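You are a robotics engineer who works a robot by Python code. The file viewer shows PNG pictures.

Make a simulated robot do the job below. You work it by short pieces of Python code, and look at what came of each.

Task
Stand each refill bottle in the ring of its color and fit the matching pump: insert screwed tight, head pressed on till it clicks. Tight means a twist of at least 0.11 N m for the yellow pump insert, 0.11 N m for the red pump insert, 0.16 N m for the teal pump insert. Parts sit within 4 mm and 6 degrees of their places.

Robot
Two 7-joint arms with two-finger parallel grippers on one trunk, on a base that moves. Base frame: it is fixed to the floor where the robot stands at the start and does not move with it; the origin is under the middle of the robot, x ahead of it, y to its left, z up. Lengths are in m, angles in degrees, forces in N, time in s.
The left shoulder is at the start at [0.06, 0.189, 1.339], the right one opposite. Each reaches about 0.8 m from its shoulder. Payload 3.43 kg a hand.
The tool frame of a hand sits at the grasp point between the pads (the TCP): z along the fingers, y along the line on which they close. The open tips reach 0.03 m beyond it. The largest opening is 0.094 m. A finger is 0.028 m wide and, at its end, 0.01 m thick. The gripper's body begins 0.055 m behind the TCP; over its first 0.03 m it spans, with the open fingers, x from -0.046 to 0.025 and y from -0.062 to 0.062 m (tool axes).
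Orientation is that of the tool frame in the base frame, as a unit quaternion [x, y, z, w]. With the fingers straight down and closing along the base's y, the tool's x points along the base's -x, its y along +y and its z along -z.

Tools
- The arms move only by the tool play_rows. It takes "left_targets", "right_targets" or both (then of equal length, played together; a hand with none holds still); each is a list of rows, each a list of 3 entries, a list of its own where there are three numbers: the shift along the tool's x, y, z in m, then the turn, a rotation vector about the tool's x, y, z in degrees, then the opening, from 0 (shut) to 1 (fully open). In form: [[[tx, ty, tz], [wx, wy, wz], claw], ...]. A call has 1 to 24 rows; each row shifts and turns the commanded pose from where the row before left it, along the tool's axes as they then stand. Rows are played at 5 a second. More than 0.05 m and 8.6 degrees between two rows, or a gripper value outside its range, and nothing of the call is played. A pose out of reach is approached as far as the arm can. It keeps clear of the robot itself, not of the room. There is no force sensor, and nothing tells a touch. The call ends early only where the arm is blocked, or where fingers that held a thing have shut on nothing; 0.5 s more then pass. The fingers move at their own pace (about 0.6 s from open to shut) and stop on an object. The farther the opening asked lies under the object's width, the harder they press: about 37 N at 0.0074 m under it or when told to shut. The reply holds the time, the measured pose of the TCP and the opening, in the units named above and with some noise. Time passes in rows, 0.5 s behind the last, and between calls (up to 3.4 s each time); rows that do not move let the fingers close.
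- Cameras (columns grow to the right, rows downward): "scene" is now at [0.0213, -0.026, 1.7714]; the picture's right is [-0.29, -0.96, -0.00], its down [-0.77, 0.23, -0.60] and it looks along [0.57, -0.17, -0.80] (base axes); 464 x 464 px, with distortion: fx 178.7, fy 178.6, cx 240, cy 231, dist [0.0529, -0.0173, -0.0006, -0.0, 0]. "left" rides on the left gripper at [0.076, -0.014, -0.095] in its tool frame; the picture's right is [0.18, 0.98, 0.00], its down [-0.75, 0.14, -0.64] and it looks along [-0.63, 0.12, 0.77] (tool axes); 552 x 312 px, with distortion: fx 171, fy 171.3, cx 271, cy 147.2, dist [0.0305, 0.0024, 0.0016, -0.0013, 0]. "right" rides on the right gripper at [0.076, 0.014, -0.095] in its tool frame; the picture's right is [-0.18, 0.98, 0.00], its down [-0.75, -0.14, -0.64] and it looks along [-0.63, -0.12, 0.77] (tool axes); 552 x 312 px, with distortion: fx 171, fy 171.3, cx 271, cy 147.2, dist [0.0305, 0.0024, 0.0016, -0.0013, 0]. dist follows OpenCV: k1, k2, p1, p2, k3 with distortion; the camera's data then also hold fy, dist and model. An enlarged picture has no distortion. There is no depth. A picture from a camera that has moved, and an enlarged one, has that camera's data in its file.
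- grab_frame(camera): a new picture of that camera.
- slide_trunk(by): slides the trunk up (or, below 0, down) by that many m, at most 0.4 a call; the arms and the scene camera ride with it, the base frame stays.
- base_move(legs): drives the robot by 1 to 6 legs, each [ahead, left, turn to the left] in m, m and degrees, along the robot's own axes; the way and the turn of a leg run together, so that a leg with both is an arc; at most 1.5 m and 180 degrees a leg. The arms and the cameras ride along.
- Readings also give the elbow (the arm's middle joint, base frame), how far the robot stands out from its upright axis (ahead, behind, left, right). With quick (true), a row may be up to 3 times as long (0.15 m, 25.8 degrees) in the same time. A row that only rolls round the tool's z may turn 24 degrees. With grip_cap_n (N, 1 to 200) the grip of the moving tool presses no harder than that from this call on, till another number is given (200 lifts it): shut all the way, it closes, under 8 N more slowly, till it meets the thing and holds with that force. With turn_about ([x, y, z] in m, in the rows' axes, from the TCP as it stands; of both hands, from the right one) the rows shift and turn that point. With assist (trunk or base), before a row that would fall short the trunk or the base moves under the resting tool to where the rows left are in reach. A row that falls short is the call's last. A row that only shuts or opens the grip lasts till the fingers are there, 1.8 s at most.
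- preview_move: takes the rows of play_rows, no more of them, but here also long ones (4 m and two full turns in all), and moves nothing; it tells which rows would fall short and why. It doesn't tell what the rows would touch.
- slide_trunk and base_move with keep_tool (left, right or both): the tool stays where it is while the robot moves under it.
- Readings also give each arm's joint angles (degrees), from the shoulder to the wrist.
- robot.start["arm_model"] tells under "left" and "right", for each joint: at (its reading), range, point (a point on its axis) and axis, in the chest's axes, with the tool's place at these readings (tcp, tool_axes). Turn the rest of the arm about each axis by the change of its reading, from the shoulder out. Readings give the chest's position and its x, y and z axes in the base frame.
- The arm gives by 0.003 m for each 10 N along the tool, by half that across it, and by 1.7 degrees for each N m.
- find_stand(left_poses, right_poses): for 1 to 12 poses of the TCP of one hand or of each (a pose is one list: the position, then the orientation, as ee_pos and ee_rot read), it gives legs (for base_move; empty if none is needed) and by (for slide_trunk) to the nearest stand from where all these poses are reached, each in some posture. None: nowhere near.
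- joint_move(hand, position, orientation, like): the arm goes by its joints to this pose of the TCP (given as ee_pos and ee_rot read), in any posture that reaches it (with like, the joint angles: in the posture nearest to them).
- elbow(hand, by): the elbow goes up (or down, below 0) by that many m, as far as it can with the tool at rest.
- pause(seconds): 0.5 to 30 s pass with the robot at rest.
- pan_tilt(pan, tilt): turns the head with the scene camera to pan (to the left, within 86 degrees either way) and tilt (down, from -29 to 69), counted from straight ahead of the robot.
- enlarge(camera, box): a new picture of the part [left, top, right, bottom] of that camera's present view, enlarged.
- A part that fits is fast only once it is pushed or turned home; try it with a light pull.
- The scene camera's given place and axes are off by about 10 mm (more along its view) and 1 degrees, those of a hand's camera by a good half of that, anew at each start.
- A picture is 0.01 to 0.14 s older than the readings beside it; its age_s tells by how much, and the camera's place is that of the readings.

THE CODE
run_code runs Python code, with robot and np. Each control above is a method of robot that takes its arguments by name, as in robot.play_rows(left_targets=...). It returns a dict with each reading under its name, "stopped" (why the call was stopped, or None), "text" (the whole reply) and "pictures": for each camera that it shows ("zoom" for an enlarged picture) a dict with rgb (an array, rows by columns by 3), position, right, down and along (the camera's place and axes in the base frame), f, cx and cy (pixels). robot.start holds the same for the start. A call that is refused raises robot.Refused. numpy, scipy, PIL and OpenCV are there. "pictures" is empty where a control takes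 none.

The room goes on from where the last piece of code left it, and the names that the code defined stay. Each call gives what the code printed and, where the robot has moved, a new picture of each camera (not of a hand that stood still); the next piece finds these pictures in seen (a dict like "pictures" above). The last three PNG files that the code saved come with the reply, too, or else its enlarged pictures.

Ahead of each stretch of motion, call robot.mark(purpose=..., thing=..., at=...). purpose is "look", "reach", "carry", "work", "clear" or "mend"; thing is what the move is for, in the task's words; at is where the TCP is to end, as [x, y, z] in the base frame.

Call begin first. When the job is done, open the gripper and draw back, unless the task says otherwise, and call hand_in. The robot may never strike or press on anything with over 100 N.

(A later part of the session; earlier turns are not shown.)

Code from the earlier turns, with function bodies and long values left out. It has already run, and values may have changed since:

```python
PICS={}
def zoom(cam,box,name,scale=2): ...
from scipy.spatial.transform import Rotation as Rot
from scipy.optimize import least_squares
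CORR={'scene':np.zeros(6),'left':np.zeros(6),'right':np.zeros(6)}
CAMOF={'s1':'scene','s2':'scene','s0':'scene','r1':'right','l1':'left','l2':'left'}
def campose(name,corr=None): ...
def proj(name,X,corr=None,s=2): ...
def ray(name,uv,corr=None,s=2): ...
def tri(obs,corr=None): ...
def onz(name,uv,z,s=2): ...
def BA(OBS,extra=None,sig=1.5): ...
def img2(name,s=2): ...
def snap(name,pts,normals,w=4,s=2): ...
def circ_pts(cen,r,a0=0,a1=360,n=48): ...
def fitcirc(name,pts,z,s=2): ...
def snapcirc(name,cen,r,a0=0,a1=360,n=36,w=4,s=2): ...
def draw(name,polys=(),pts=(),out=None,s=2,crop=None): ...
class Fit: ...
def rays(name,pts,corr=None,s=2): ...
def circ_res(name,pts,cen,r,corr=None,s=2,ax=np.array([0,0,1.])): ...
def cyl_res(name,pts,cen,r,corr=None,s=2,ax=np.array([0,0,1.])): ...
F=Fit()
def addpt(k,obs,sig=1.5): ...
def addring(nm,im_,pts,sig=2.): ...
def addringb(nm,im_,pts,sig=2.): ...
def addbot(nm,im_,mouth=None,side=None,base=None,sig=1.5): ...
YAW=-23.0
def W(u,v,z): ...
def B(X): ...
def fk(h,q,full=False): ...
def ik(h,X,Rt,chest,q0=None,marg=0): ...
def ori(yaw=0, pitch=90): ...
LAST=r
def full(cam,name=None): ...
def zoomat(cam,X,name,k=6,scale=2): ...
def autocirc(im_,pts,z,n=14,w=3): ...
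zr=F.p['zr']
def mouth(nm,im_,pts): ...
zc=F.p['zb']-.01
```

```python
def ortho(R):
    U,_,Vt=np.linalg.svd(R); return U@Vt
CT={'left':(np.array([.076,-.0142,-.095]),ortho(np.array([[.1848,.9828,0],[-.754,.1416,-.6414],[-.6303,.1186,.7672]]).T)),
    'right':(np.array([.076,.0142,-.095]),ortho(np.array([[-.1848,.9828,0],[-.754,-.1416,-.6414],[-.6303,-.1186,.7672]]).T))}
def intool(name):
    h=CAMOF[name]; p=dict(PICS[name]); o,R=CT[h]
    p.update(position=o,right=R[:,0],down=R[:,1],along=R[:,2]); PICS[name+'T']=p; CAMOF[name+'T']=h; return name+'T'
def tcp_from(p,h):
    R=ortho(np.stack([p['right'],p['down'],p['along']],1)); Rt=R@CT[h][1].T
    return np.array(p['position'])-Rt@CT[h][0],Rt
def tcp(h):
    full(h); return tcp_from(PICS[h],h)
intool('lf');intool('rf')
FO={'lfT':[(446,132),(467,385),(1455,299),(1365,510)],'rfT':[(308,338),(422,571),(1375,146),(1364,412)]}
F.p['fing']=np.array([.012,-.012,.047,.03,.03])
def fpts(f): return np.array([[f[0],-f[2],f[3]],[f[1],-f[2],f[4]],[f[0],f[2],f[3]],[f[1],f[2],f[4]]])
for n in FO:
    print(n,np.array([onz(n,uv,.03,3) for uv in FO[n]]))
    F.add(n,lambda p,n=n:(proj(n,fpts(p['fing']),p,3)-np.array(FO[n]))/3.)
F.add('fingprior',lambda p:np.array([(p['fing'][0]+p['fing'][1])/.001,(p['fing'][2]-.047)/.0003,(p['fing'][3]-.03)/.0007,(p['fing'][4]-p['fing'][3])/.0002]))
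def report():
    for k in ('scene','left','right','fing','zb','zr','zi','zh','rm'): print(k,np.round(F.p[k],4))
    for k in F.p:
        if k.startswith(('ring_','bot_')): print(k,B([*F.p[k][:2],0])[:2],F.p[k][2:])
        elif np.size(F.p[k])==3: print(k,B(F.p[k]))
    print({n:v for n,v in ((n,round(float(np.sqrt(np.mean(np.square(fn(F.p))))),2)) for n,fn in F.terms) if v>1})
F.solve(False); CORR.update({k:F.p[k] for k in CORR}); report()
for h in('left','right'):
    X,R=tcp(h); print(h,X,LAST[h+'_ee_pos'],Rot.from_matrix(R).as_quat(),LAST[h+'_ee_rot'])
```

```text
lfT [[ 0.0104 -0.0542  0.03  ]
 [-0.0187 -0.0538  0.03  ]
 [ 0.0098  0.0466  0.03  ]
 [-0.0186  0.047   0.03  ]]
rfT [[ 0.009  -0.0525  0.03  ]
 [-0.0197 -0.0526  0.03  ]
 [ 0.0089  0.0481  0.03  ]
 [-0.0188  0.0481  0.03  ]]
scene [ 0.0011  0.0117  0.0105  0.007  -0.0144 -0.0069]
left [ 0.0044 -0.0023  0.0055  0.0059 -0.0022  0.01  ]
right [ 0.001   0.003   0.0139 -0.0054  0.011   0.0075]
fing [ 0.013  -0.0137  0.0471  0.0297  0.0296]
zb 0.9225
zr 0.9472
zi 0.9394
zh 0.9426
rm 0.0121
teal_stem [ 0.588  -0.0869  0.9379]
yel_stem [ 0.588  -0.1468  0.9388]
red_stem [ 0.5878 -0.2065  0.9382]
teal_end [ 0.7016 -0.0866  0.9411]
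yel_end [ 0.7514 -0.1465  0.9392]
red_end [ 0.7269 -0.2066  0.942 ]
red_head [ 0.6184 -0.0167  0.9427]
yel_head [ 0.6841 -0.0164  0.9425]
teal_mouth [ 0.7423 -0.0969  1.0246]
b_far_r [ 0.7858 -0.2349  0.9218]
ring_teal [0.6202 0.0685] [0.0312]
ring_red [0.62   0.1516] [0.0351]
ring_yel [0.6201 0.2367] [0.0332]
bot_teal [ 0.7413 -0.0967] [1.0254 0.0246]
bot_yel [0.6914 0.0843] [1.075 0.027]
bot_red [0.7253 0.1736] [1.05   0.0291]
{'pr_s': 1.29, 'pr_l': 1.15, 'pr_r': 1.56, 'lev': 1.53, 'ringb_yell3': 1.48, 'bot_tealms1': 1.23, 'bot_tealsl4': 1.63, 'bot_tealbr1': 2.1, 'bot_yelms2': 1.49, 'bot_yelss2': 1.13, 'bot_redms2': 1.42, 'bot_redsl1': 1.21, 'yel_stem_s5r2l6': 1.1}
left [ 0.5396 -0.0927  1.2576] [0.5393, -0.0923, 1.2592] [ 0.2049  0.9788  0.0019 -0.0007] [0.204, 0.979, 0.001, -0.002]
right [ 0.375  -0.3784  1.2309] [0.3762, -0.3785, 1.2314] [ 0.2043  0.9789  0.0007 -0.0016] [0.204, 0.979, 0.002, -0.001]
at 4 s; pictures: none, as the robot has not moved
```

```python
F.terms=[t for t in F.terms if t[0]!='fingprior']
F.add('fingprior',lambda p:np.array([(p['fing'][0]+p['fing'][1])/.001,(p['fing'][2]-.047)/.0003,(p['fing'][3]-.028)/.003,(p['fing'][4]-p['fing'][3])/.0002]))
F.solve(False); CORR.update({k:F.p[k] for k in CORR}); report()
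from scipy.spatial.transform import Slerp
from scipy.ndimage import gaussian_filter1d
CMD={}
for h in('left','right'):
    X,R=tcp(h); CMD[h]=[X,R,1.0]
def G(gap): return float(np.clip(gap/.094,0,1))
def plan(h,wps,v=.035,w=8.0,n=None,smooth=.8,start=None,ease=1.2):
    """wps: list of (pos,R,claw); None keeps the value. Returns absolute poses, one a row, on a rounded path."""
    S=[list(start or CMD[h])]
    for wp in wps: S.append([S[-1][i] if wp[i] is None else wp[i] for i in range(3)])
    t=[0]
    for a,b in zip(S,S[1:]):
        t.append(t[-1]+max(np.linalg.norm(b[0]-a[0])/v,np.degrees(Rot.from_matrix(a[1].T@b[1]).magnitude())/w,1e-3))
    T=t[-1]; N=600; tt=np.linspace(0,T,N)
    Pp=np.stack([np.interp(tt,t,[s[0][k] for s in S]) for k in range(3)],1)
    Q=Slerp(t,Rot.from_matrix([s[1] for s in S]))(np.clip(tt,0,T)).as_quat()
    for i in range(1,N):
        if Q[i]@Q[i-1]<0: Q[i]*=-1
    C=np.interp(tt,t,[s[2] for s in S]); A=np.c_[Pp,Q]
    if smooth and len(S)>2:
        sg=min(smooth/T*N,N/8); Ap=np.concatenate([2*A[0]-A[:0:-1],A,2*A[-1]-A[-2::-1]])
        A=gaussian_filter1d(Ap,sg,axis=0)[N-1:2*N-1]
    n0=int(np.ceil(T+ease)); n=max(n or 0,n0); ta=min(n/2,max(ease,n-T)) if ease else 1e-6
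    x=np.linspace(0,n,n*50+1); vel=np.minimum(1,np.minimum(x,n-x)/ta)+1e-9; s=np.cumsum(vel); s=(s-s[0])/(s[-1]-s[0])*T
    out=[]
    for k in range(1,n+1):
        a=np.array([np.interp(s[k*50],tt,A[:,j]) for j in range(7)])
        out.append([a[:3],Rot.from_quat(a[3:]).as_matrix(),float(np.interp(s[k*50],tt,C))])
    out[-1]=list(S[-1]); return out
def torows(st,ps):
    rows=[]
    for p in ps:
        rows.append([[float(a) for a in np.round(st[1].T@(p[0]-st[0]),7)],[float(a) for a in np.round(np.degrees(Rot.from_matrix(st[1].T@p[1]).as_rotvec()),5)],float(np.clip(p[2],0,1))]); st=p
    return rows
def status(hs=('left','right')):
    for h in hs:
        X,R=tcp(h)
        print(h,'tcp',B(X),'err mm',np.round(B(X-CMD[h][0])*1000,1),'deg',np.round(B(np.degrees(Rot.from_matrix(R@CMD[h][1].T).as_rotvec())),2),'gap',LAST[h+'_finger_gap'],'q',LAST[h+'_joint angles'])
def play(left=None,right=None,preview=False,show=True,**kw):
    global LAST
    ps={h:list(p) for h,p in(('left',left),('right',right)) if p}
    n=max(len(p) for p in ps.values())
    for h in ps: ps[h]+=[ps[h][-1]]*(n-len(ps[h]))
    if preview:
        k=int(np.ceil(n/24)); r=robot.preview_move(**{h+'_targets':torows(CMD[h],p[::-1][::k][::-1]) for h,p in ps.items()}); print(r['text']); return r
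    nc=int(np.ceil(n/24)); e=np.linspace(0,n,nc+1).round().astype(int)
    for a,b in zip(e,e[1:]):
        r=robot.play_rows(**{h+'_targets':torows(CMD[h],p[a:b]) for h,p in ps.items()},**kw); LAST=r
        for h in ps: CMD[h]=list(ps[h][b-1])
        if r['stopped']: print('STOPPED',r['text']); status(ps); raise RuntimeError('stopped')
    if show: print('t',r['time_s'],'chest',r['chest position']); status(ps)
    return r
def mark(purpose,thing,X): robot.mark(purpose=purpose,thing=thing,at=[float(a) for a in X])
TIP=F.p['fing'][3]; UP=np.array([0,0,1.])
gy=F.p['bot_yel'][:3]+UP*(TIP-.014); gt=F.p['bot_teal'][:3]+UP*(TIP-.014)
pl=plan('left',[(gy+UP*.075+W(-.01,0,0),ori(),G(.055)),(gy+UP*.03,None,G(.05))])
pr=plan('right',[(gt+UP*.075+W(-.01,0,0),ori(),G(.055)),(gt+UP*.03,None,G(.05))])
pl=plan('left',[(gy+UP*.075+W(-.01,0,0),ori(),G(.055)),(gy+UP*.03,None,G(.05))],n=len(pr))
r=play(pl,pr,preview=True)
if 'short' not in r['text'] or 'no row' in r['text'].lower():
    mark('reach','yellow refill bottle',gy); play(pl,pr)
```

```text
scene [ 0.0011  0.0095  0.0072  0.0073 -0.0144 -0.0068]
left [ 0.0044  0.0003  0.0024  0.0058 -0.0023  0.0101]
right [ 0.001   0.0056  0.0107 -0.0055  0.0109  0.0075]
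fing [ 0.013  -0.0136  0.0471  0.0254  0.0254]
zb 0.9266
zr 0.9513
zi 0.9434
zh 0.9466
rm 0.0121
teal_stem [ 0.588  -0.0869  0.942 ]
yel_stem [ 0.588  -0.1468  0.9429]
red_stem [ 0.5879 -0.2065  0.9423]
teal_end [ 0.7016 -0.0866  0.9452]
yel_end [ 0.7514 -0.1465  0.9432]
red_end [ 0.7269 -0.2067  0.9461]
red_head [ 0.6185 -0.0168  0.9467]
yel_head [ 0.6841 -0.0164  0.9465]
teal_mouth [ 0.7423 -0.0969  1.0287]
b_far_r [ 0.7858 -0.2349  0.9259]
ring_teal [0.6203 0.0685] [0.0312]
ring_red [0.62   0.1516] [0.0351]
ring_yel [0.6201 0.2367] [0.0332]
bot_teal [ 0.7414 -0.0967] [1.0295 0.0246]
bot_yel [0.6914 0.0843] [1.0791 0.027 ]
bot_red [0.7253 0.1735] [1.0541 0.0291]
{'pr_s': 1.11, 'pr_l': 1.03, 'pr_r': 1.53, 'lev': 1.54, 'ringb_yell3': 1.48, 'bot_tealms1': 1.22, 'bot_tealsl4': 1.62, 'bot_tealbr1': 2.09, 'bot_yelms2': 1.49, 'bot_yelss2': 1.13, 'bot_redms2': 1.42, 'bot_redsl1': 1.21, 'yel_stem_s5r2l6': 1.1}
every row is in reach
t 6.9 chest [0.2291, 0.0647, 1.3936]
left tcp [0.6907 0.0861 1.1203] err mm [-0.7  1.9 -0.2] deg [ 0.08 -0.22 -0.13] gap 0.0499 q [-29.2, 62.9, 1.8, 72.4, -0.3, 42.6, 29.8]
right tcp [ 0.7432 -0.0963  1.0742] err mm [1.9 0.4 3.3] deg [0.17 0.01 0.07] gap 0.0509 q [5.9, 64.3, 10.6, 66.5, 0.2, 38.5, -6.6]
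at 7 s; pictures: scene, right, left
```

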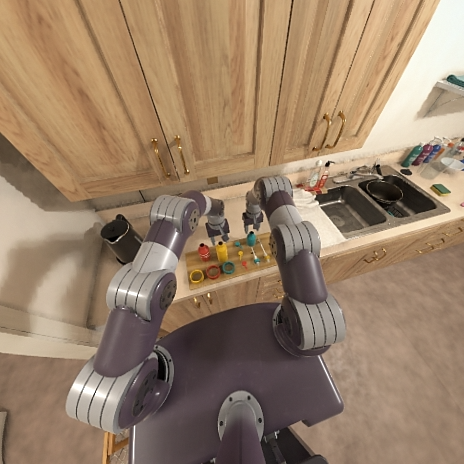

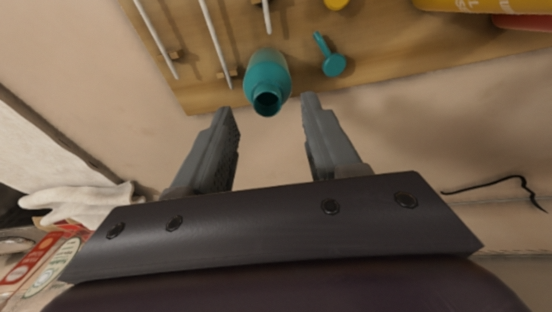

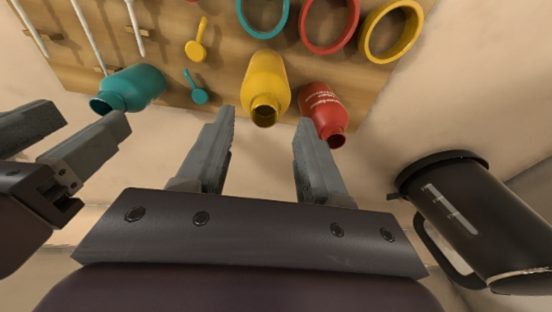

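```python
print(LAST['text'])
for h in('left','right'): print(h,B(LAST[h+'_ee_pos']),B(tcp_from(LAST['pictures'][h],h)[0]) if h in LAST['pictures'] else None,B(tcp_from(seen[h],h)[0]),B(tcp(h)[0]),B(CMD[h][0]))
def model_polys():
    P=[]
    for k in('teal','red','yel'):
        x=F.p['ring_'+k]; P.append(circ_pts([*x[:2],F.p['zr']],x[2]))
        x=F.p['bot_'+k]; P.append(circ_pts(x[:3],F.p['rm']))
    return P
zoom('left',[205,0,440,152],'l8');CAMOF['l8']='left'; draw('l8',model_polys(),out='l8')
zoom('right',[200,25,375,125],'r5');CAMOF['r5']='right'; draw('r5',model_polys()[1:2],out='r5')
zoomat('scene',W(.69,.05,1.02),'s7',5); draw('s7',model_polys(),out='s7')
```

```text
time_s: 6.9
left_ee_pos: [0.6682, -0.1906, 1.1218]
left_ee_rot: [0.201, 0.98, 0.001, 0.002]
left_finger_gap: 0.0499
left_joint angles: [-29.2, 62.9, 1.8, 72.4, -0.3, 42.6, 29.8]
left_elbow: [0.5388, -0.0227, 1.5013]
right_ee_pos: [0.6445, -0.3785, 1.0744]
right_ee_rot: [0.199, 0.98, 0.001, 0.0]
right_finger_gap: 0.0509
right_joint angles: [5.9, 64.3, 10.6, 66.5, 0.2, 38.5, -6.6]
right_elbow: [0.4705, -0.2808, 1.472]
left joints allow a turn about the tool's z of: [200.0, -140.0]
right joints allow a turn about the tool's z of: [180.0, -160.0]
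trunk travel left (down, up): [-0.966, 0.024]
robot x, y, heading: [0.2281, 0.0684, -23.7]
stands out: [0.608, 0.256, 0.277, 0.29]
chest position: [0.2291, 0.0647, 1.3936]
chest axes: [[0.9166, -0.3997, -0.0025], [0.3997, 0.9166, 0.0009], [0.0019, -0.0018, 1.0]]
head pan, tilt: [-16.9, 53.2]
left [0.6896 0.0856 1.1218] None [0.6907 0.0861 1.1203] [0.6907 0.0861 1.1203] [0.6914 0.0843 1.1205]
right [ 0.7412 -0.0966  1.0744] None [ 0.7432 -0.0963  1.0742] [ 0.7432 -0.0963  1.0742] [ 0.7414 -0.0967  1.0709]
l8 361.7 171.2 304.4 (315, 552, 3)
r5 544.0 224.2 383.9 (315, 552, 3)
s7 895.9 291.5 144.9 (464, 464, 3)
at 7 s; pictures: l8.png, r5.png, s7.png
```

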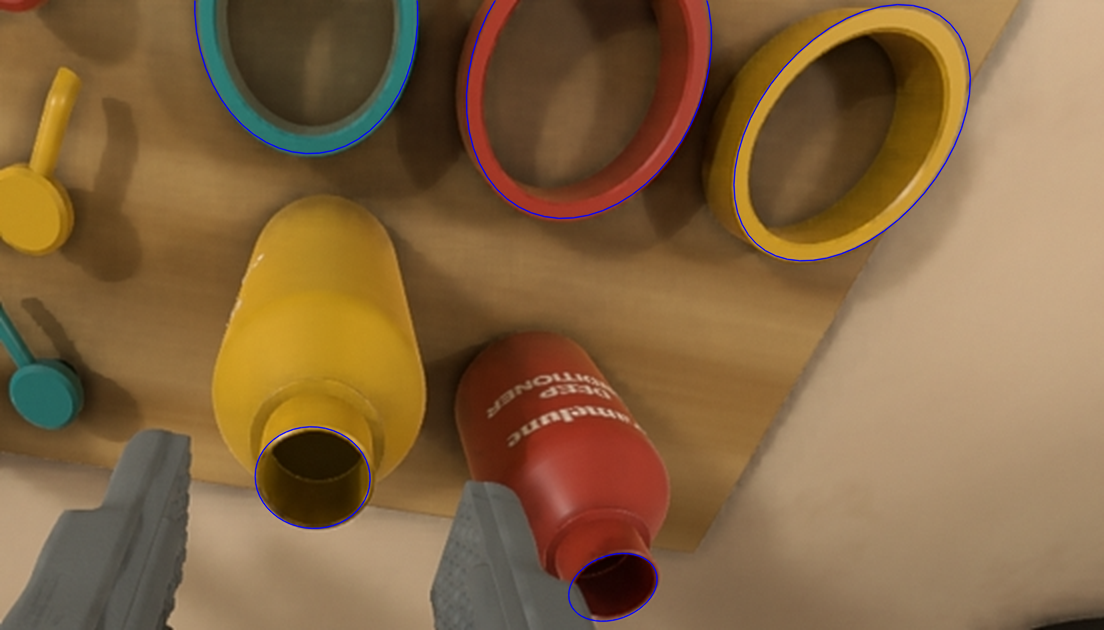

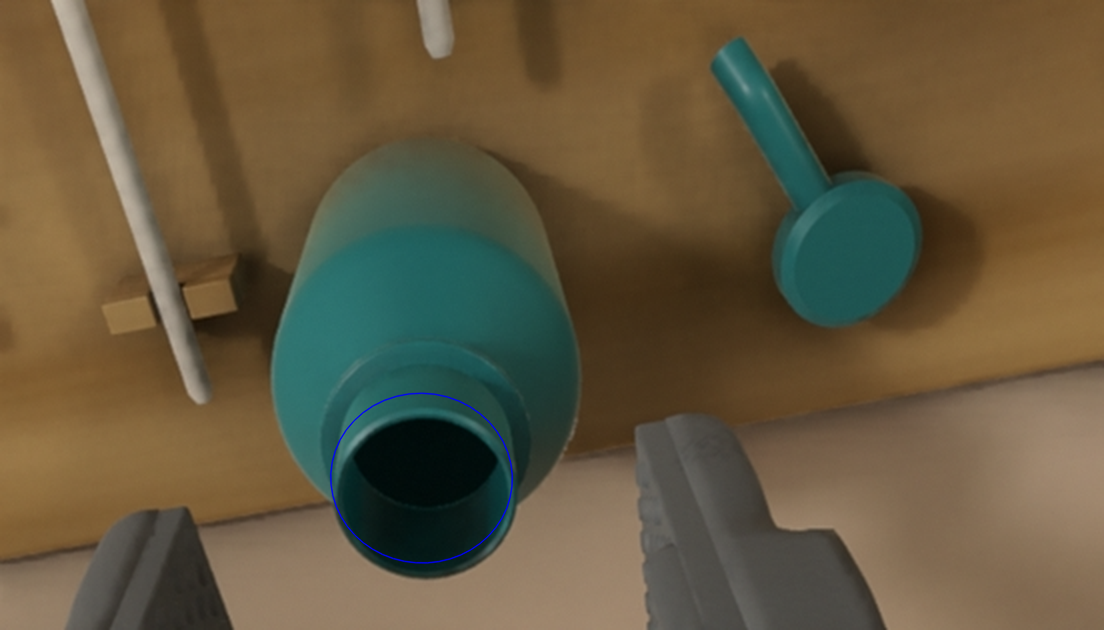

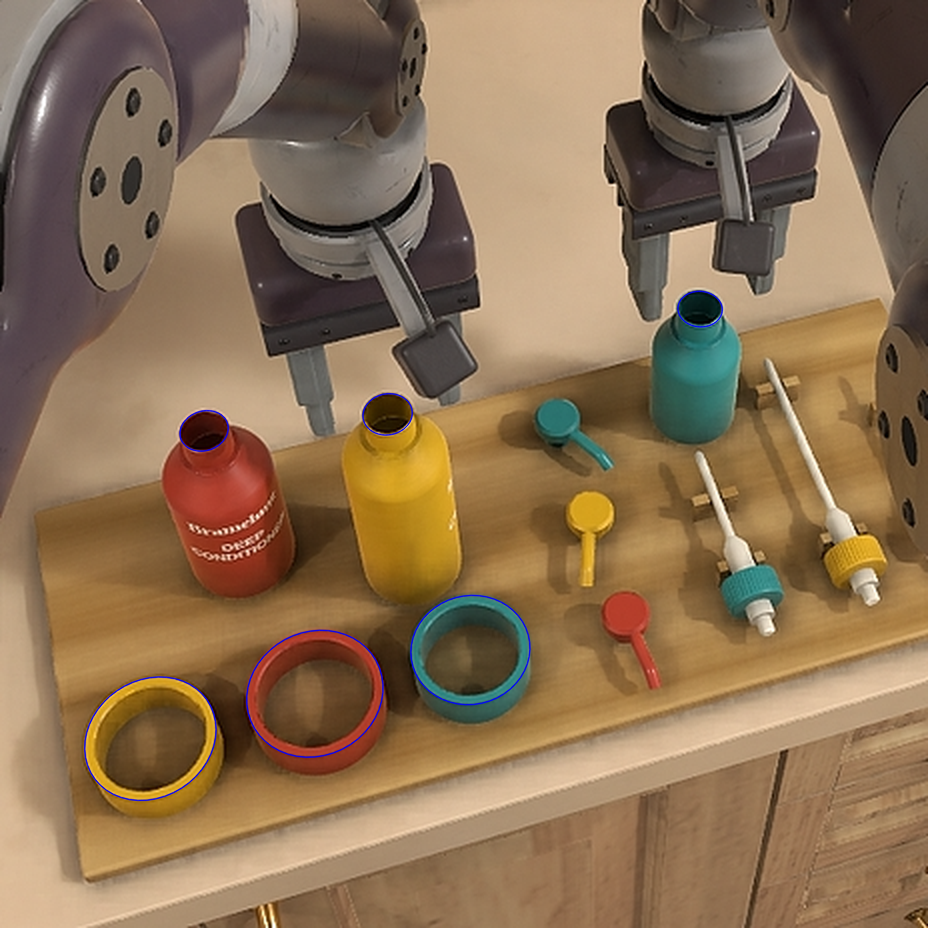

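```python
import time
t0=time.time(); zr=F.p['zr']
def rc(k): return [*F.p['ring_'+k][:2],F.p['zr']],F.p['ring_'+k][2]
addring('yel','l8',snapcirc('l8',*rc('yel'),0,340,n=14,w=4))
addring('red','l8',snapcirc('l8',*rc('red'),-120,70,n=9,w=4))
addring('teal','l8',snapcirc('l8',*rc('teal'),-110,60,n=9,w=4))
addbot('yel','l8',mouth('yel','l8',[(257,478),(373,480),(315,426),(316,529)]),[(261,238),(219,345),(394,240),(422,355)])
addbot('teal','r5',mouth('teal','r5',[(333,493),(518,493),(424,407),(428,578)]),[(314,218),(279,330),(544,225),(574,335)])
addpt('teal_head',{'s1':(100,324),'s5':(221,334),'s7':(557,417),'r5':(850,258),'l8':(44,395)},2)
addpt('yel_head',{'s7':(590,511),'l8':(27,210)},2)
F.add('levh2',lambda p:(p['teal_head'][2]-p['zh'])/.0005)
F.solve(False); CORR.update({k:F.p[k] for k in CORR}); report(); print(time.time()-t0)
bt=F.p['bot_teal']
s=least_squares(lambda x:np.r_[circ_res('r5',[(321,440),(425,341),(531,440),(360,362),(495,366)],[*bt[:2],bt[2]-x[0]],x[1]),circ_res('l4',[(342,435),(484,475),(400,417)],[*bt[:2],bt[2]-x[0]],x[1])],[.018,.015],x_scale=.01); print('flange',s.x,s.fun)
```

```text
scene [ 0.0001  0.0101  0.0057  0.0083 -0.0138 -0.0079]
left [ 0.0044  0.0002  0.001   0.0048 -0.0007  0.0092]
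right [ 0.0008  0.0045  0.0093 -0.0094  0.0117  0.0077]
fing [ 0.0139 -0.013   0.0473  0.0252  0.0252]
zb 0.9275
zr 0.952
zi 0.9441
zh 0.9472
rm 0.0122
teal_stem [ 0.5879 -0.0867  0.9427]
yel_stem [ 0.588  -0.1467  0.9436]
red_stem [ 0.5879 -0.2065  0.9427]
teal_end [ 0.7018 -0.0863  0.946 ]
yel_end [ 0.7519 -0.1462  0.9439]
red_end [ 0.7274 -0.2065  0.9467]
red_head [ 0.6184 -0.0164  0.9474]
yel_head [ 0.684  -0.0159  0.9473]
teal_mouth [ 0.7425 -0.0965  1.0296]
b_far_r [ 0.7871 -0.2349  0.9261]
ring_teal [0.6201 0.0689] [0.0313]
ring_red [0.6197 0.152 ] [0.0352]
ring_yel [0.6197 0.2371] [0.0332]
bot_teal [ 0.7422 -0.0963] [1.0301 0.0247]
bot_yel [0.6911 0.0849] [1.08  0.027]
bot_red [0.7249 0.1741] [1.0552 0.0291]
teal_head [ 0.7496 -0.016   0.9469]
{'pr_s': 1.14, 'pr_r': 1.51, 'red_head_s1r1s2': 1.11, 'lev': 1.55, 'ringb_yell3': 1.26, 'bot_tealsl4': 1.72, 'bot_tealbl4': 1.07, 'bot_tealbr1': 1.93, 'bot_yelms2': 1.34, 'bot_yelss2': 1.19, 'bot_redms2': 1.18, 'bot_redsl1': 1.27, 'yel_stem_s5r2l6': 1.19, 'red_stem_s5r2l6': 1.04, 'bot_tealmr2': 1.26, 'lfT': 1.24, 'rfT': 1.24, 'ring_yell8': 1.03, 'bot_yelsl8': 1.58, 'bot_tealmr5': 1.23, 'bot_tealsr5': 1.43}
5.159446954727173
flange [0.0165 0.0152] [ 0.5106 -2.3623  0.9138 -1.1255 -1.3754  1.9925  2.5248  2.8054]
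at 7 s; pictures: none, as the robot has not moved
```

```python
def sync(h,rot=True):
    X,R=tcp(h); CMD[h][0]=X
    if rot: CMD[h][1]=R
def grip(h,ps,claw): 
    b=ps[-1] if ps else CMD[h]; return list(ps)+[[b[0],b[1],claw]]
sync('left');sync('right')
TIP=F.p['fing'][3]
gy=F.p['bot_yel'][:3]+UP*(TIP-.013); gt=F.p['bot_teal'][:3]+UP*(TIP-.013)
pl=grip('left',plan('left',[(gy,ori(),G(.04))],v=.02,n=3),0); pr=grip('right',plan('right',[(gt,ori(),G(.04))],v=.02,n=3),0)
mark('reach','yellow and teal refill bottles',gy)
play(pl,pr,grip_cap_n=30)
zoom('left',[205,0,440,170],'l9');CAMOF['l9']='left'; draw('l9',model_polys(),out='l9')
zoom('right',[190,45,365,145],'r6');CAMOF['r6']='right'; draw('r6',model_polys()[1:2],out='r6')
zoomat('scene',W(.69,.05,1.02),'s8',5)
```

```text
t 8.9 chest [0.2292, 0.0646, 1.3936]
left tcp [0.6897 0.0852 1.0934] err mm [-1.4  0.4  1.2] deg [-0.16  0.5   0.1 ] gap 0.0234 q [-29.0, 66.7, 2.3, 69.7, 0.5, 41.5, 29.4]
right tcp [ 0.7404 -0.0947  1.0426] err mm [-1.8  1.7  0.3] deg [-0.18  0.08  0.05] gap 0.0234 q [5.7, 68.9, 11.0, 63.3, -0.4, 36.7, -6.0]
l9 322.9 182.5 271.7 (315, 552, 3)
r6 543.1 255.2 321.5 (315, 552, 3)
s8 895.9 289.0 144.9 (464, 464, 3)
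at 9 s; pictures: scene, right, left, l9.png, r6.png, s8.png
```

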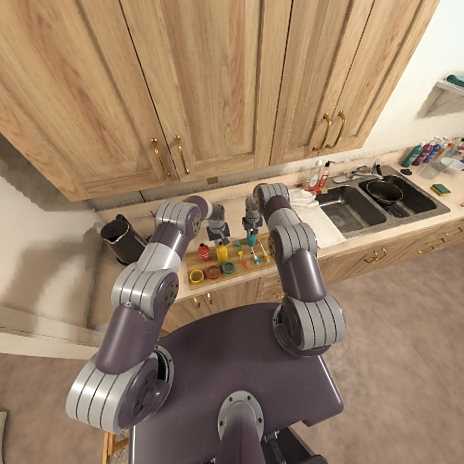

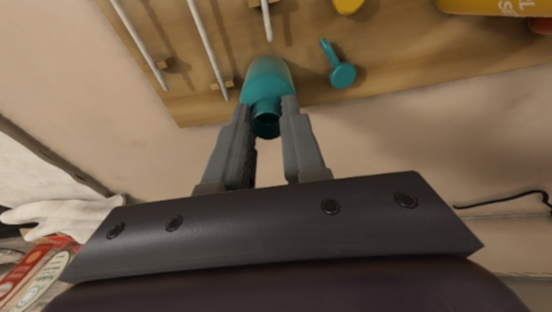

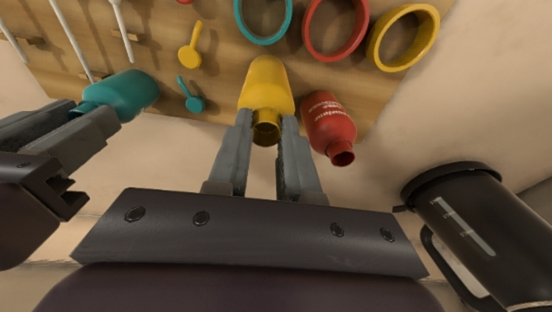

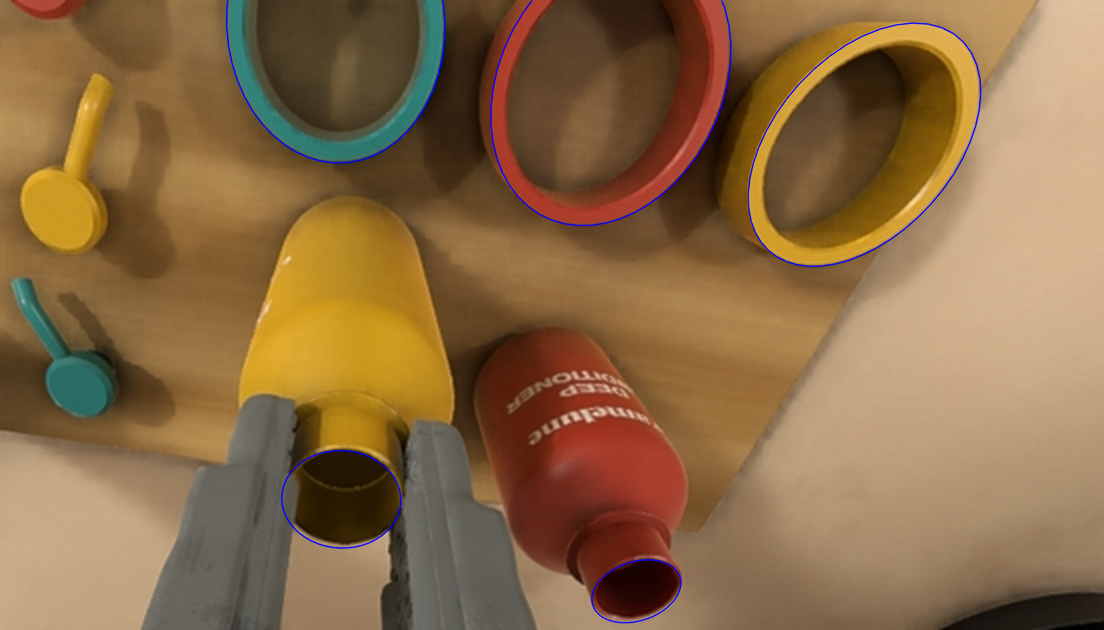

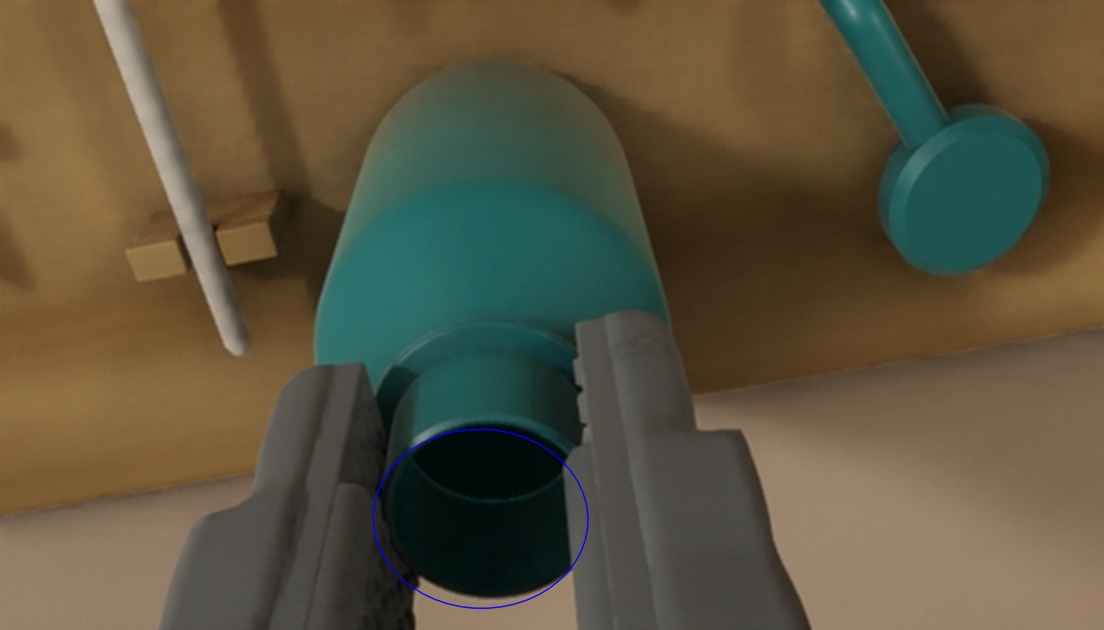

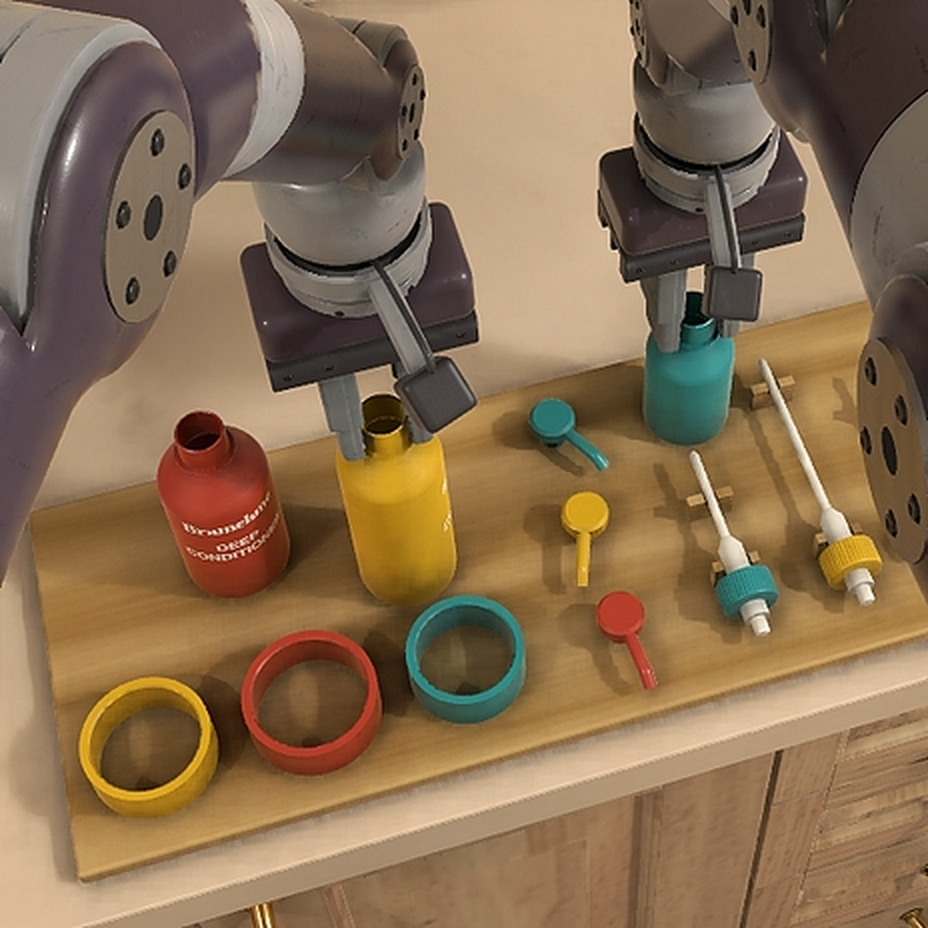

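```python
def ringxy(k): return np.array([*F.p['ring_'+k][:2],0])
ty=ringxy('yel')+UP*gy[2]; tt_=ringxy('teal')+UP*gt[2]
wl=[(gy+UP*.05,None,None),(W(.645,.145,gy[2]+.048),None,None),(ty+UP*.044,None,None),(ty+UP*.03,None,None)]
wr=[(gt+UP*.052,None,None),(tt_+UP*.046,None,None),(tt_+UP*.03,None,None)]
pr=plan('right',wr,v=.028,smooth=.45,ease=2); pl=plan('left',wl,v=.028,smooth=.45,ease=2,n=len(pr)-1)
for a,b in zip(pl,pr): print(B(a[0]),B(b[0]))
mark('carry','yellow and teal refill bottles',ty)
play(pl,pr)
zoom('left',[190,25,345,115],'l10');CAMOF['l10']='left'; draw('l10',[circ_pts(*rc('yel'))],out='l10')
zoom('right',[190,25,345,115],'r7');CAMOF['r7']='right'; draw('r7',[circ_pts(*rc('teal'))],out='r7')
zoomat('scene',W(.62,.15,.99),'s9',7)
```

```text
[0.6911 0.0849 1.0977] [ 0.7422 -0.0963  1.0488]
[0.691  0.0849 1.1139] [ 0.7421 -0.0963  1.0677]
[0.6886 0.0881 1.136 ] [ 0.7389 -0.0919  1.0897]
[0.6752 0.1055 1.1414] [ 0.7249 -0.0729  1.0935]
[0.6583 0.1277 1.1408] [ 0.7083 -0.0505  1.0927]
[0.6442 0.1514 1.1399] [ 0.6916 -0.028   1.0919]
[0.636  0.1779 1.1388] [ 0.675  -0.0055  1.0911]
[0.6285 0.2049 1.1376] [0.6584 0.0171 1.0903]
[0.6222 0.2279 1.1344] [0.6417 0.0396 1.0894]
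[0.6201 0.2356 1.1261] [0.6264 0.0603 1.0869]
[0.6197 0.2371 1.1222] [0.6209 0.0678 1.0772]
t 12.4 chest [0.2289, 0.0655, 1.3941]
left tcp [0.6191 0.2369 1.1237] err mm [-0.6 -0.1  1.5] deg [-0.17  0.48  0.12] gap 0.0234 q [-14.5, 41.8, 14.9, 102.5, 0.7, 21.2, 14.6]
right tcp [0.618  0.0707 1.0714] err mm [-2.   1.8 -0.9] deg [-0.26  0.09  0.01] gap 0.0234 q [-16.7, 45.9, 24.5, 91.7, -0.5, 17.9, 16.7]
l10 607.5 287.5 428.0 (315, 552, 3)
r7 607.5 287.5 428.0 (315, 552, 3)
s9 1263.1 421.7 -27.6 (464, 464, 3)
at 12 s; pictures: scene, right, left, l10.png, r7.png, s9.png
```

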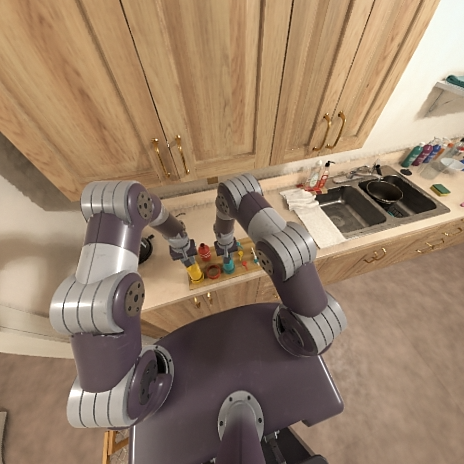

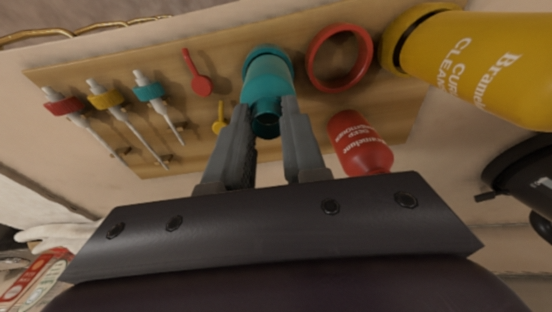

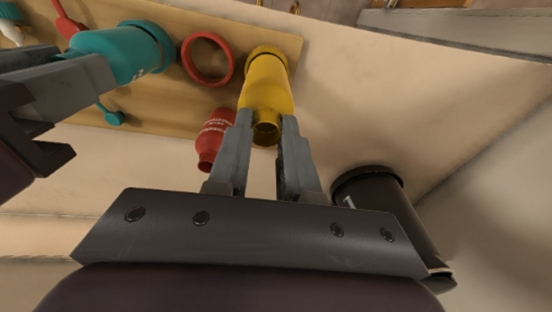

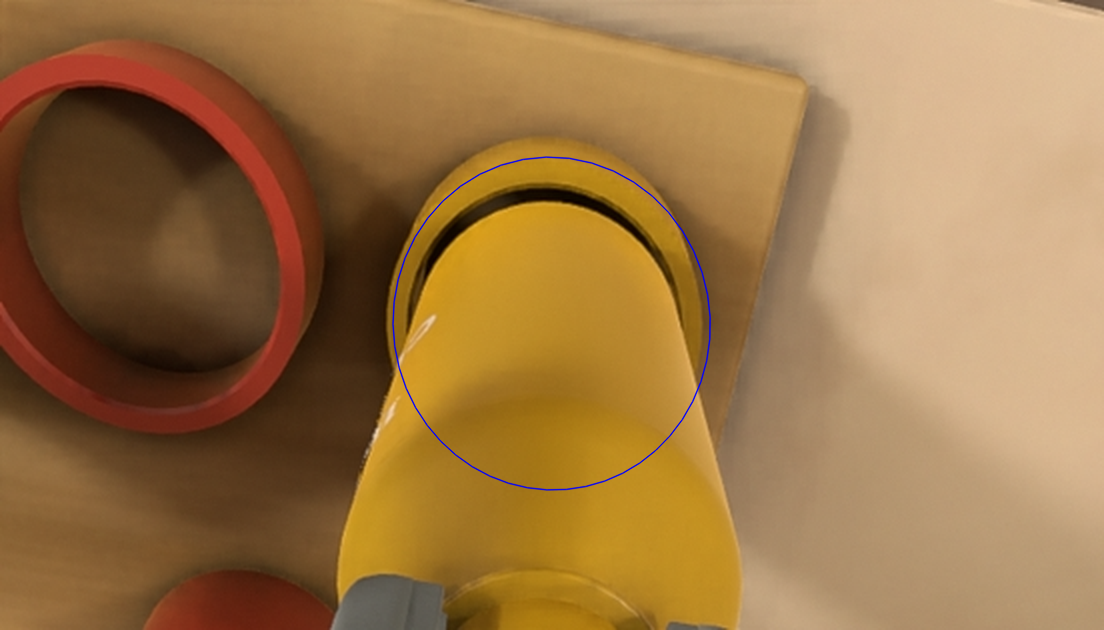

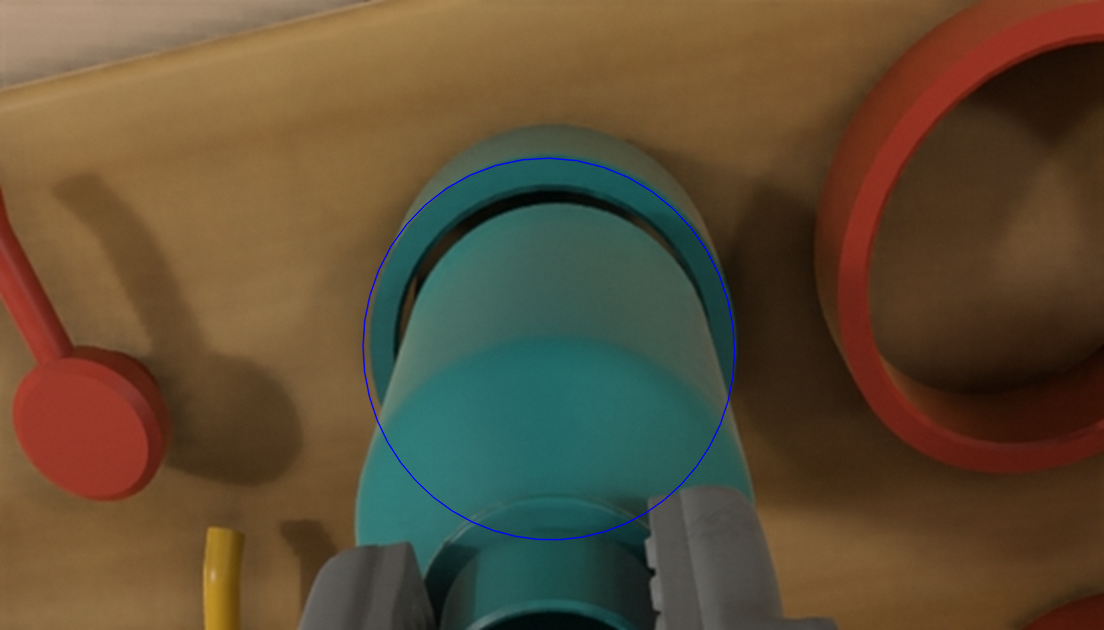

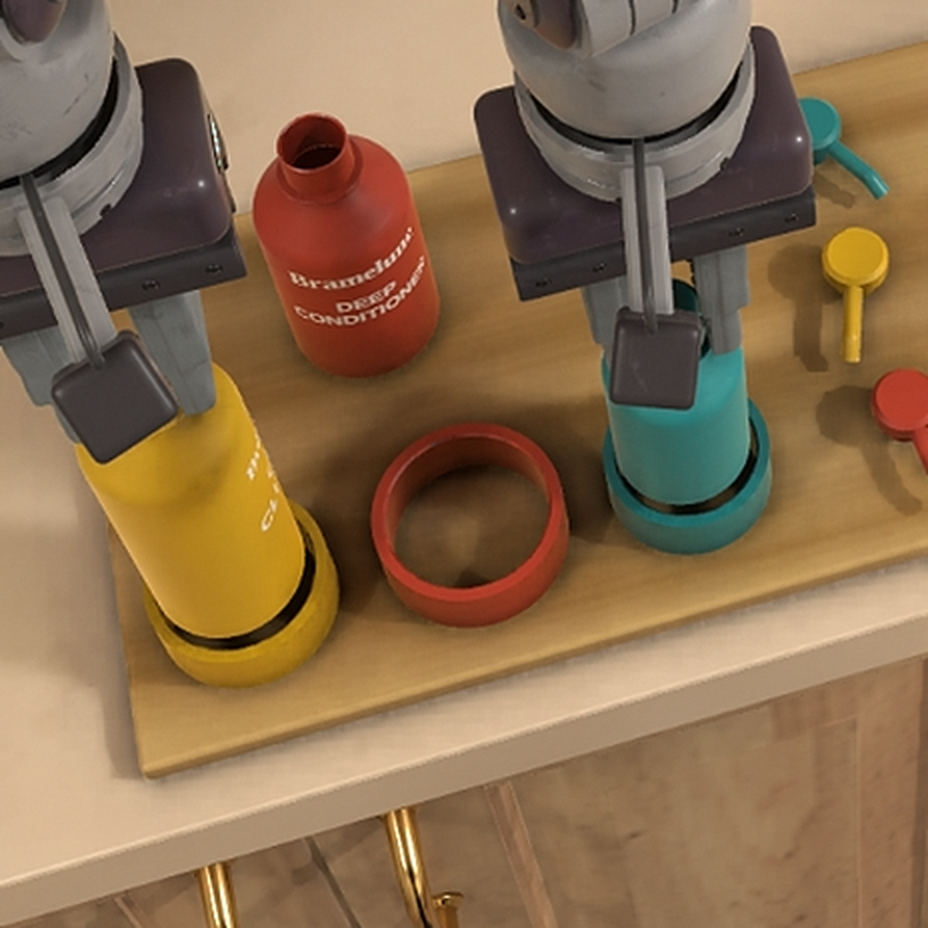

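```python
def fitc(im_,pts,z,r,arc=(95,265),w=3,s=2):
    m=np.mean([onz(im_,p,z,s) for p in pts],0)+W(r/2,0,0)
    x=least_squares(lambda x:circ_res(im_,pts,[*x,z],r,s=s),m[:2],x_scale=.01).x
    pts=snapcirc(im_,[*x,z],r,arc[0]+YAW,arc[1]+YAW,24,w,s)
    so=least_squares(lambda x:circ_res(im_,pts,[*x,z],r,s=s),x,x_scale=.01,loss='soft_l1')
    return np.array([*so.x,z]),so.fun.std()
zr=F.p['zr']; zb=F.p['zb']
a,e=fitc('l10',[(408,322),(425,262),(480,203),(548,188),(620,207),(668,262),(679,305)],zr,.0283,(110,250)); b,e2=fitc('l10',[(440,252),(480,216),(548,202),(610,218),(655,256)],zb+.032,.027,(125,235))
print('yel ring',B(a),e,'base',B(b),e2,B(a-b)); dy=a-b
a,e=fitc('r7',[(394,350),(410,280),(470,213),(550,190),(630,212),(690,272),(707,315)],zr,.0263,(110,250)); b,e2=fitc('r7',[(430,280),(480,225),(555,203),(630,224),(680,270)],zb+.031,.0248,(125,235))
print('teal ring',B(a),e,'base',B(b),e2,B(a-b)); dt=a-b
zoom('left',[90,5,200,85],'l11');CAMOF['l11']='left'
zoom('right',[365,0,500,90],'r8');CAMOF['r8']='right'
zoom('right',[30,40,240,180],'r9');CAMOF['r9']='right'
```

```text
yel ring [0.62   0.2362 0.952 ] 1.7824743226032507 base [0.6199 0.2363 0.9595] 0.20647225272510614 [ 0.0001 -0.0001 -0.0074]
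teal ring [0.6196 0.0696 0.952 ] 1.3836629125223507 base [0.6188 0.0707 0.9585] 0.2251982359383246 [ 0.0008 -0.0012 -0.0064]
l11 683.4 761.2 554.2 (315, 552, 3)
r8 607.5 -273.1 508.3 (315, 552, 3)
r9 388.2 567.1 240.4 (315, 552, 3)
at 12 s; pictures: l11.png, r8.png, r9.png
```

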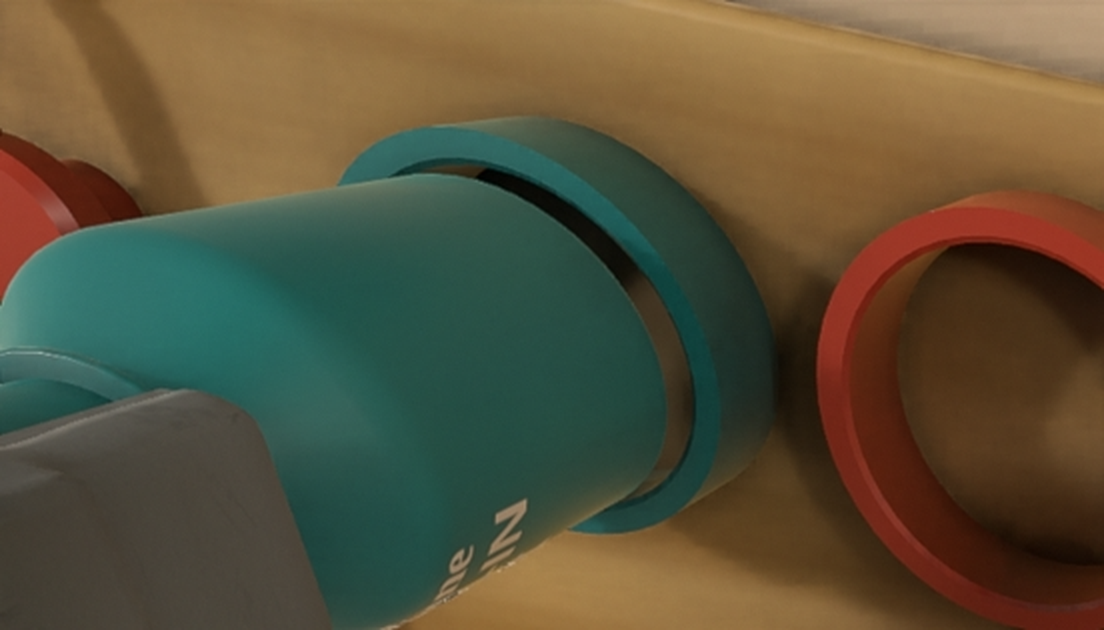

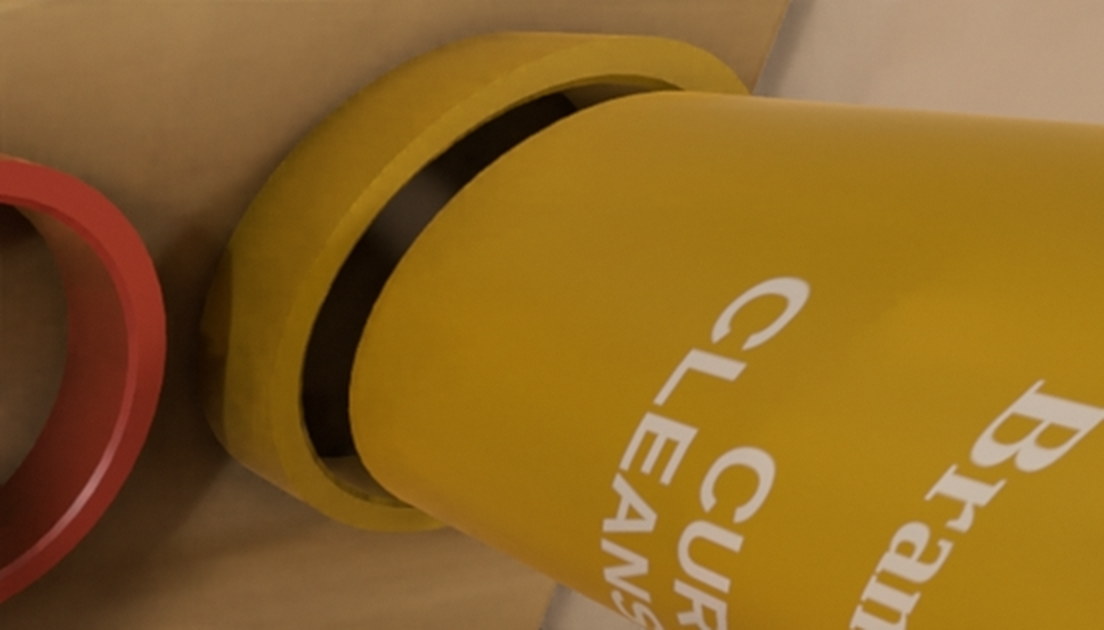

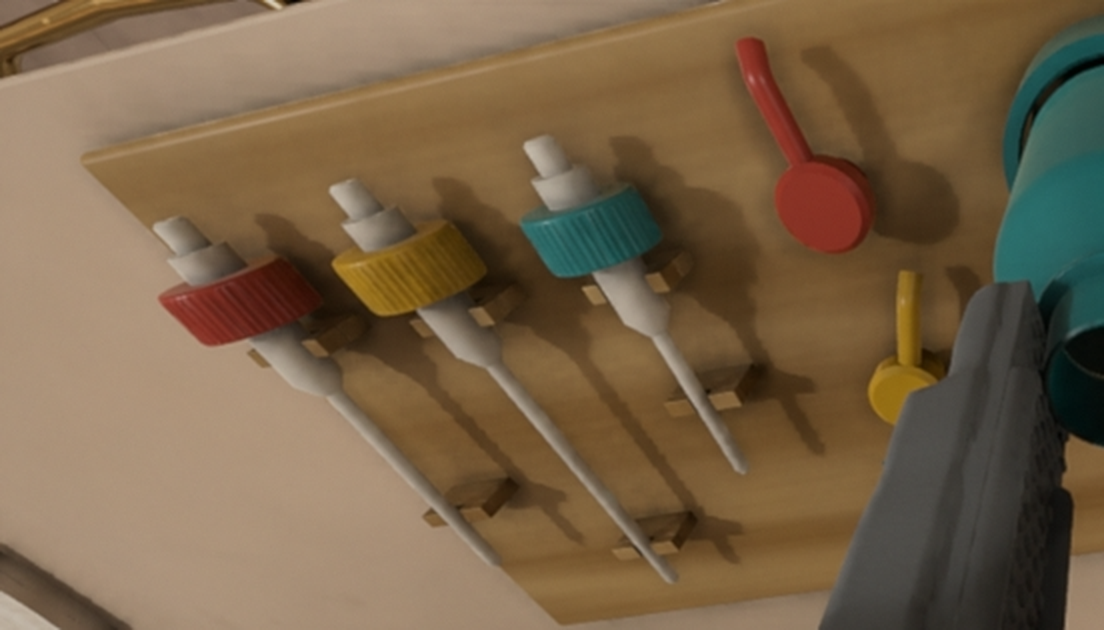

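```python
dy[2]=0;dt[2]=0
pl=plan('left',[(ty+dy+UP*.027,None,None),(ty+dy-UP*.0005,None,None)],v=.01,smooth=.2,ease=2)
pr=plan('right',[(tt_+dt+UP*.028,None,None),(tt_+dt,None,None)],v=.01,smooth=.2,ease=2)
play(pl,pr)
XL,_=tcp('left');XR,_=tcp('right')
NECK={'yel':XL,'teal':XR}
if XL[2]<1.095 and XR[2]<1.0445:
    mark('clear','yellow and teal refill bottles',ty+UP*.03)
    play(grip('left',[],G(.048)),grip('right',[],G(.05)))
```

```text
t 13.9 chest [0.2289, 0.0657, 1.3942]
left tcp [0.6179 0.2379 1.0946] err mm [-1.9  0.9  2.9] deg [-0.09  0.28  0.14] gap 0.0234 q [-14.7, 46.0, 16.3, 99.9, 0.4, 18.0, 15.1]
right tcp [0.6178 0.069  1.0425] err mm [-3.   1.3  0.2] deg [-0.17 -0.15 -0.06] gap 0.0234 q [-16.5, 50.5, 25.4, 88.6, -0.5, 15.2, 16.4]
t 14.5 chest [0.2289, 0.0653, 1.3941]
left tcp [0.6183 0.2373 1.0922] err mm [-1.5  0.3  0.5] deg [-0.06  0.34  0.14] gap 0.0484 q [-14.8, 46.1, 16.3, 99.9, 0.5, 17.9, 15.0]
right tcp [0.6174 0.0684 1.0421] err mm [-3.4  0.7 -0.3] deg [-0.1  -0.13  0.03] gap 0.0501 q [-16.6, 50.7, 25.5, 88.5, -0.6, 15.2, 16.7]
at 15 s; pictures: scene, right, left
```

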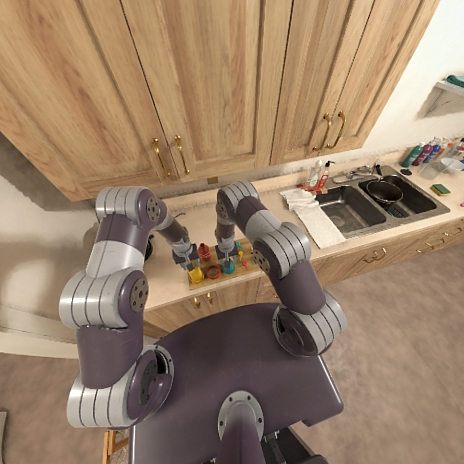

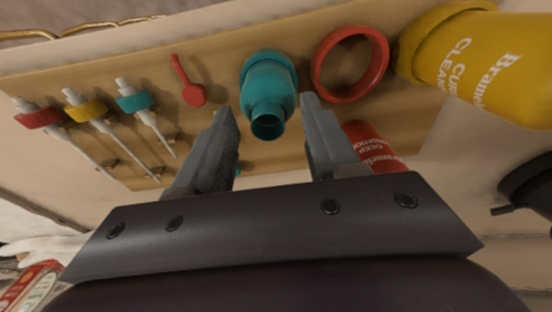

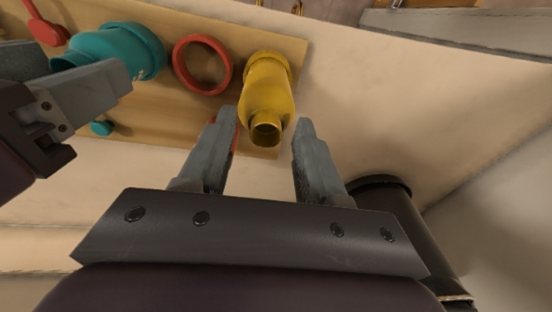

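```python
zoom('right',[90,60,200,170],'r10');CAMOF['r10']='right'
zoom('right',[190,40,365,150],'r11');CAMOF['r11']='right'
UAX=W(1,0,0)
def circ3(c,r,ax,n=48):
    a=np.linspace(0,2*np.pi,n); e1=np.cross(ax,[0.3,0.2,0.9]); e1/=np.linalg.norm(e1); e2=np.cross(ax,e1)
    return np.array(c)[None]+r*(np.cos(a)[:,None]*e1+np.sin(a)[:,None]*e2)
PROF=[(0,.004),(.009,.0075),(.019,.0165),(.037,.0165),(.058,.0075)]
def ins_polys(tip,ax,L):
    return [circ3(tip+ax*d,r,ax) for d,r in PROF]+[circ3(tip+ax*L,.0025,ax),np.array([tip,tip+ax*L])]
LEN={'teal':.115,'yel':.165,'red':.140}
def allins(): return sum([ins_polys(np.array([*F.p[k+'_stem'][:2],F.p['zi']]),UAX,LEN[k]) for k in LEN],[])
draw('r10',allins());draw('r2',allins());draw('s1',allins())
```

```text
r10 495.2 629.5 249.1 (315, 552, 3)
r11 494.1 257.2 306.4 (315, 552, 3)
at 15 s; pictures: r10_o.png, r2_o.png, s1_o.png
```

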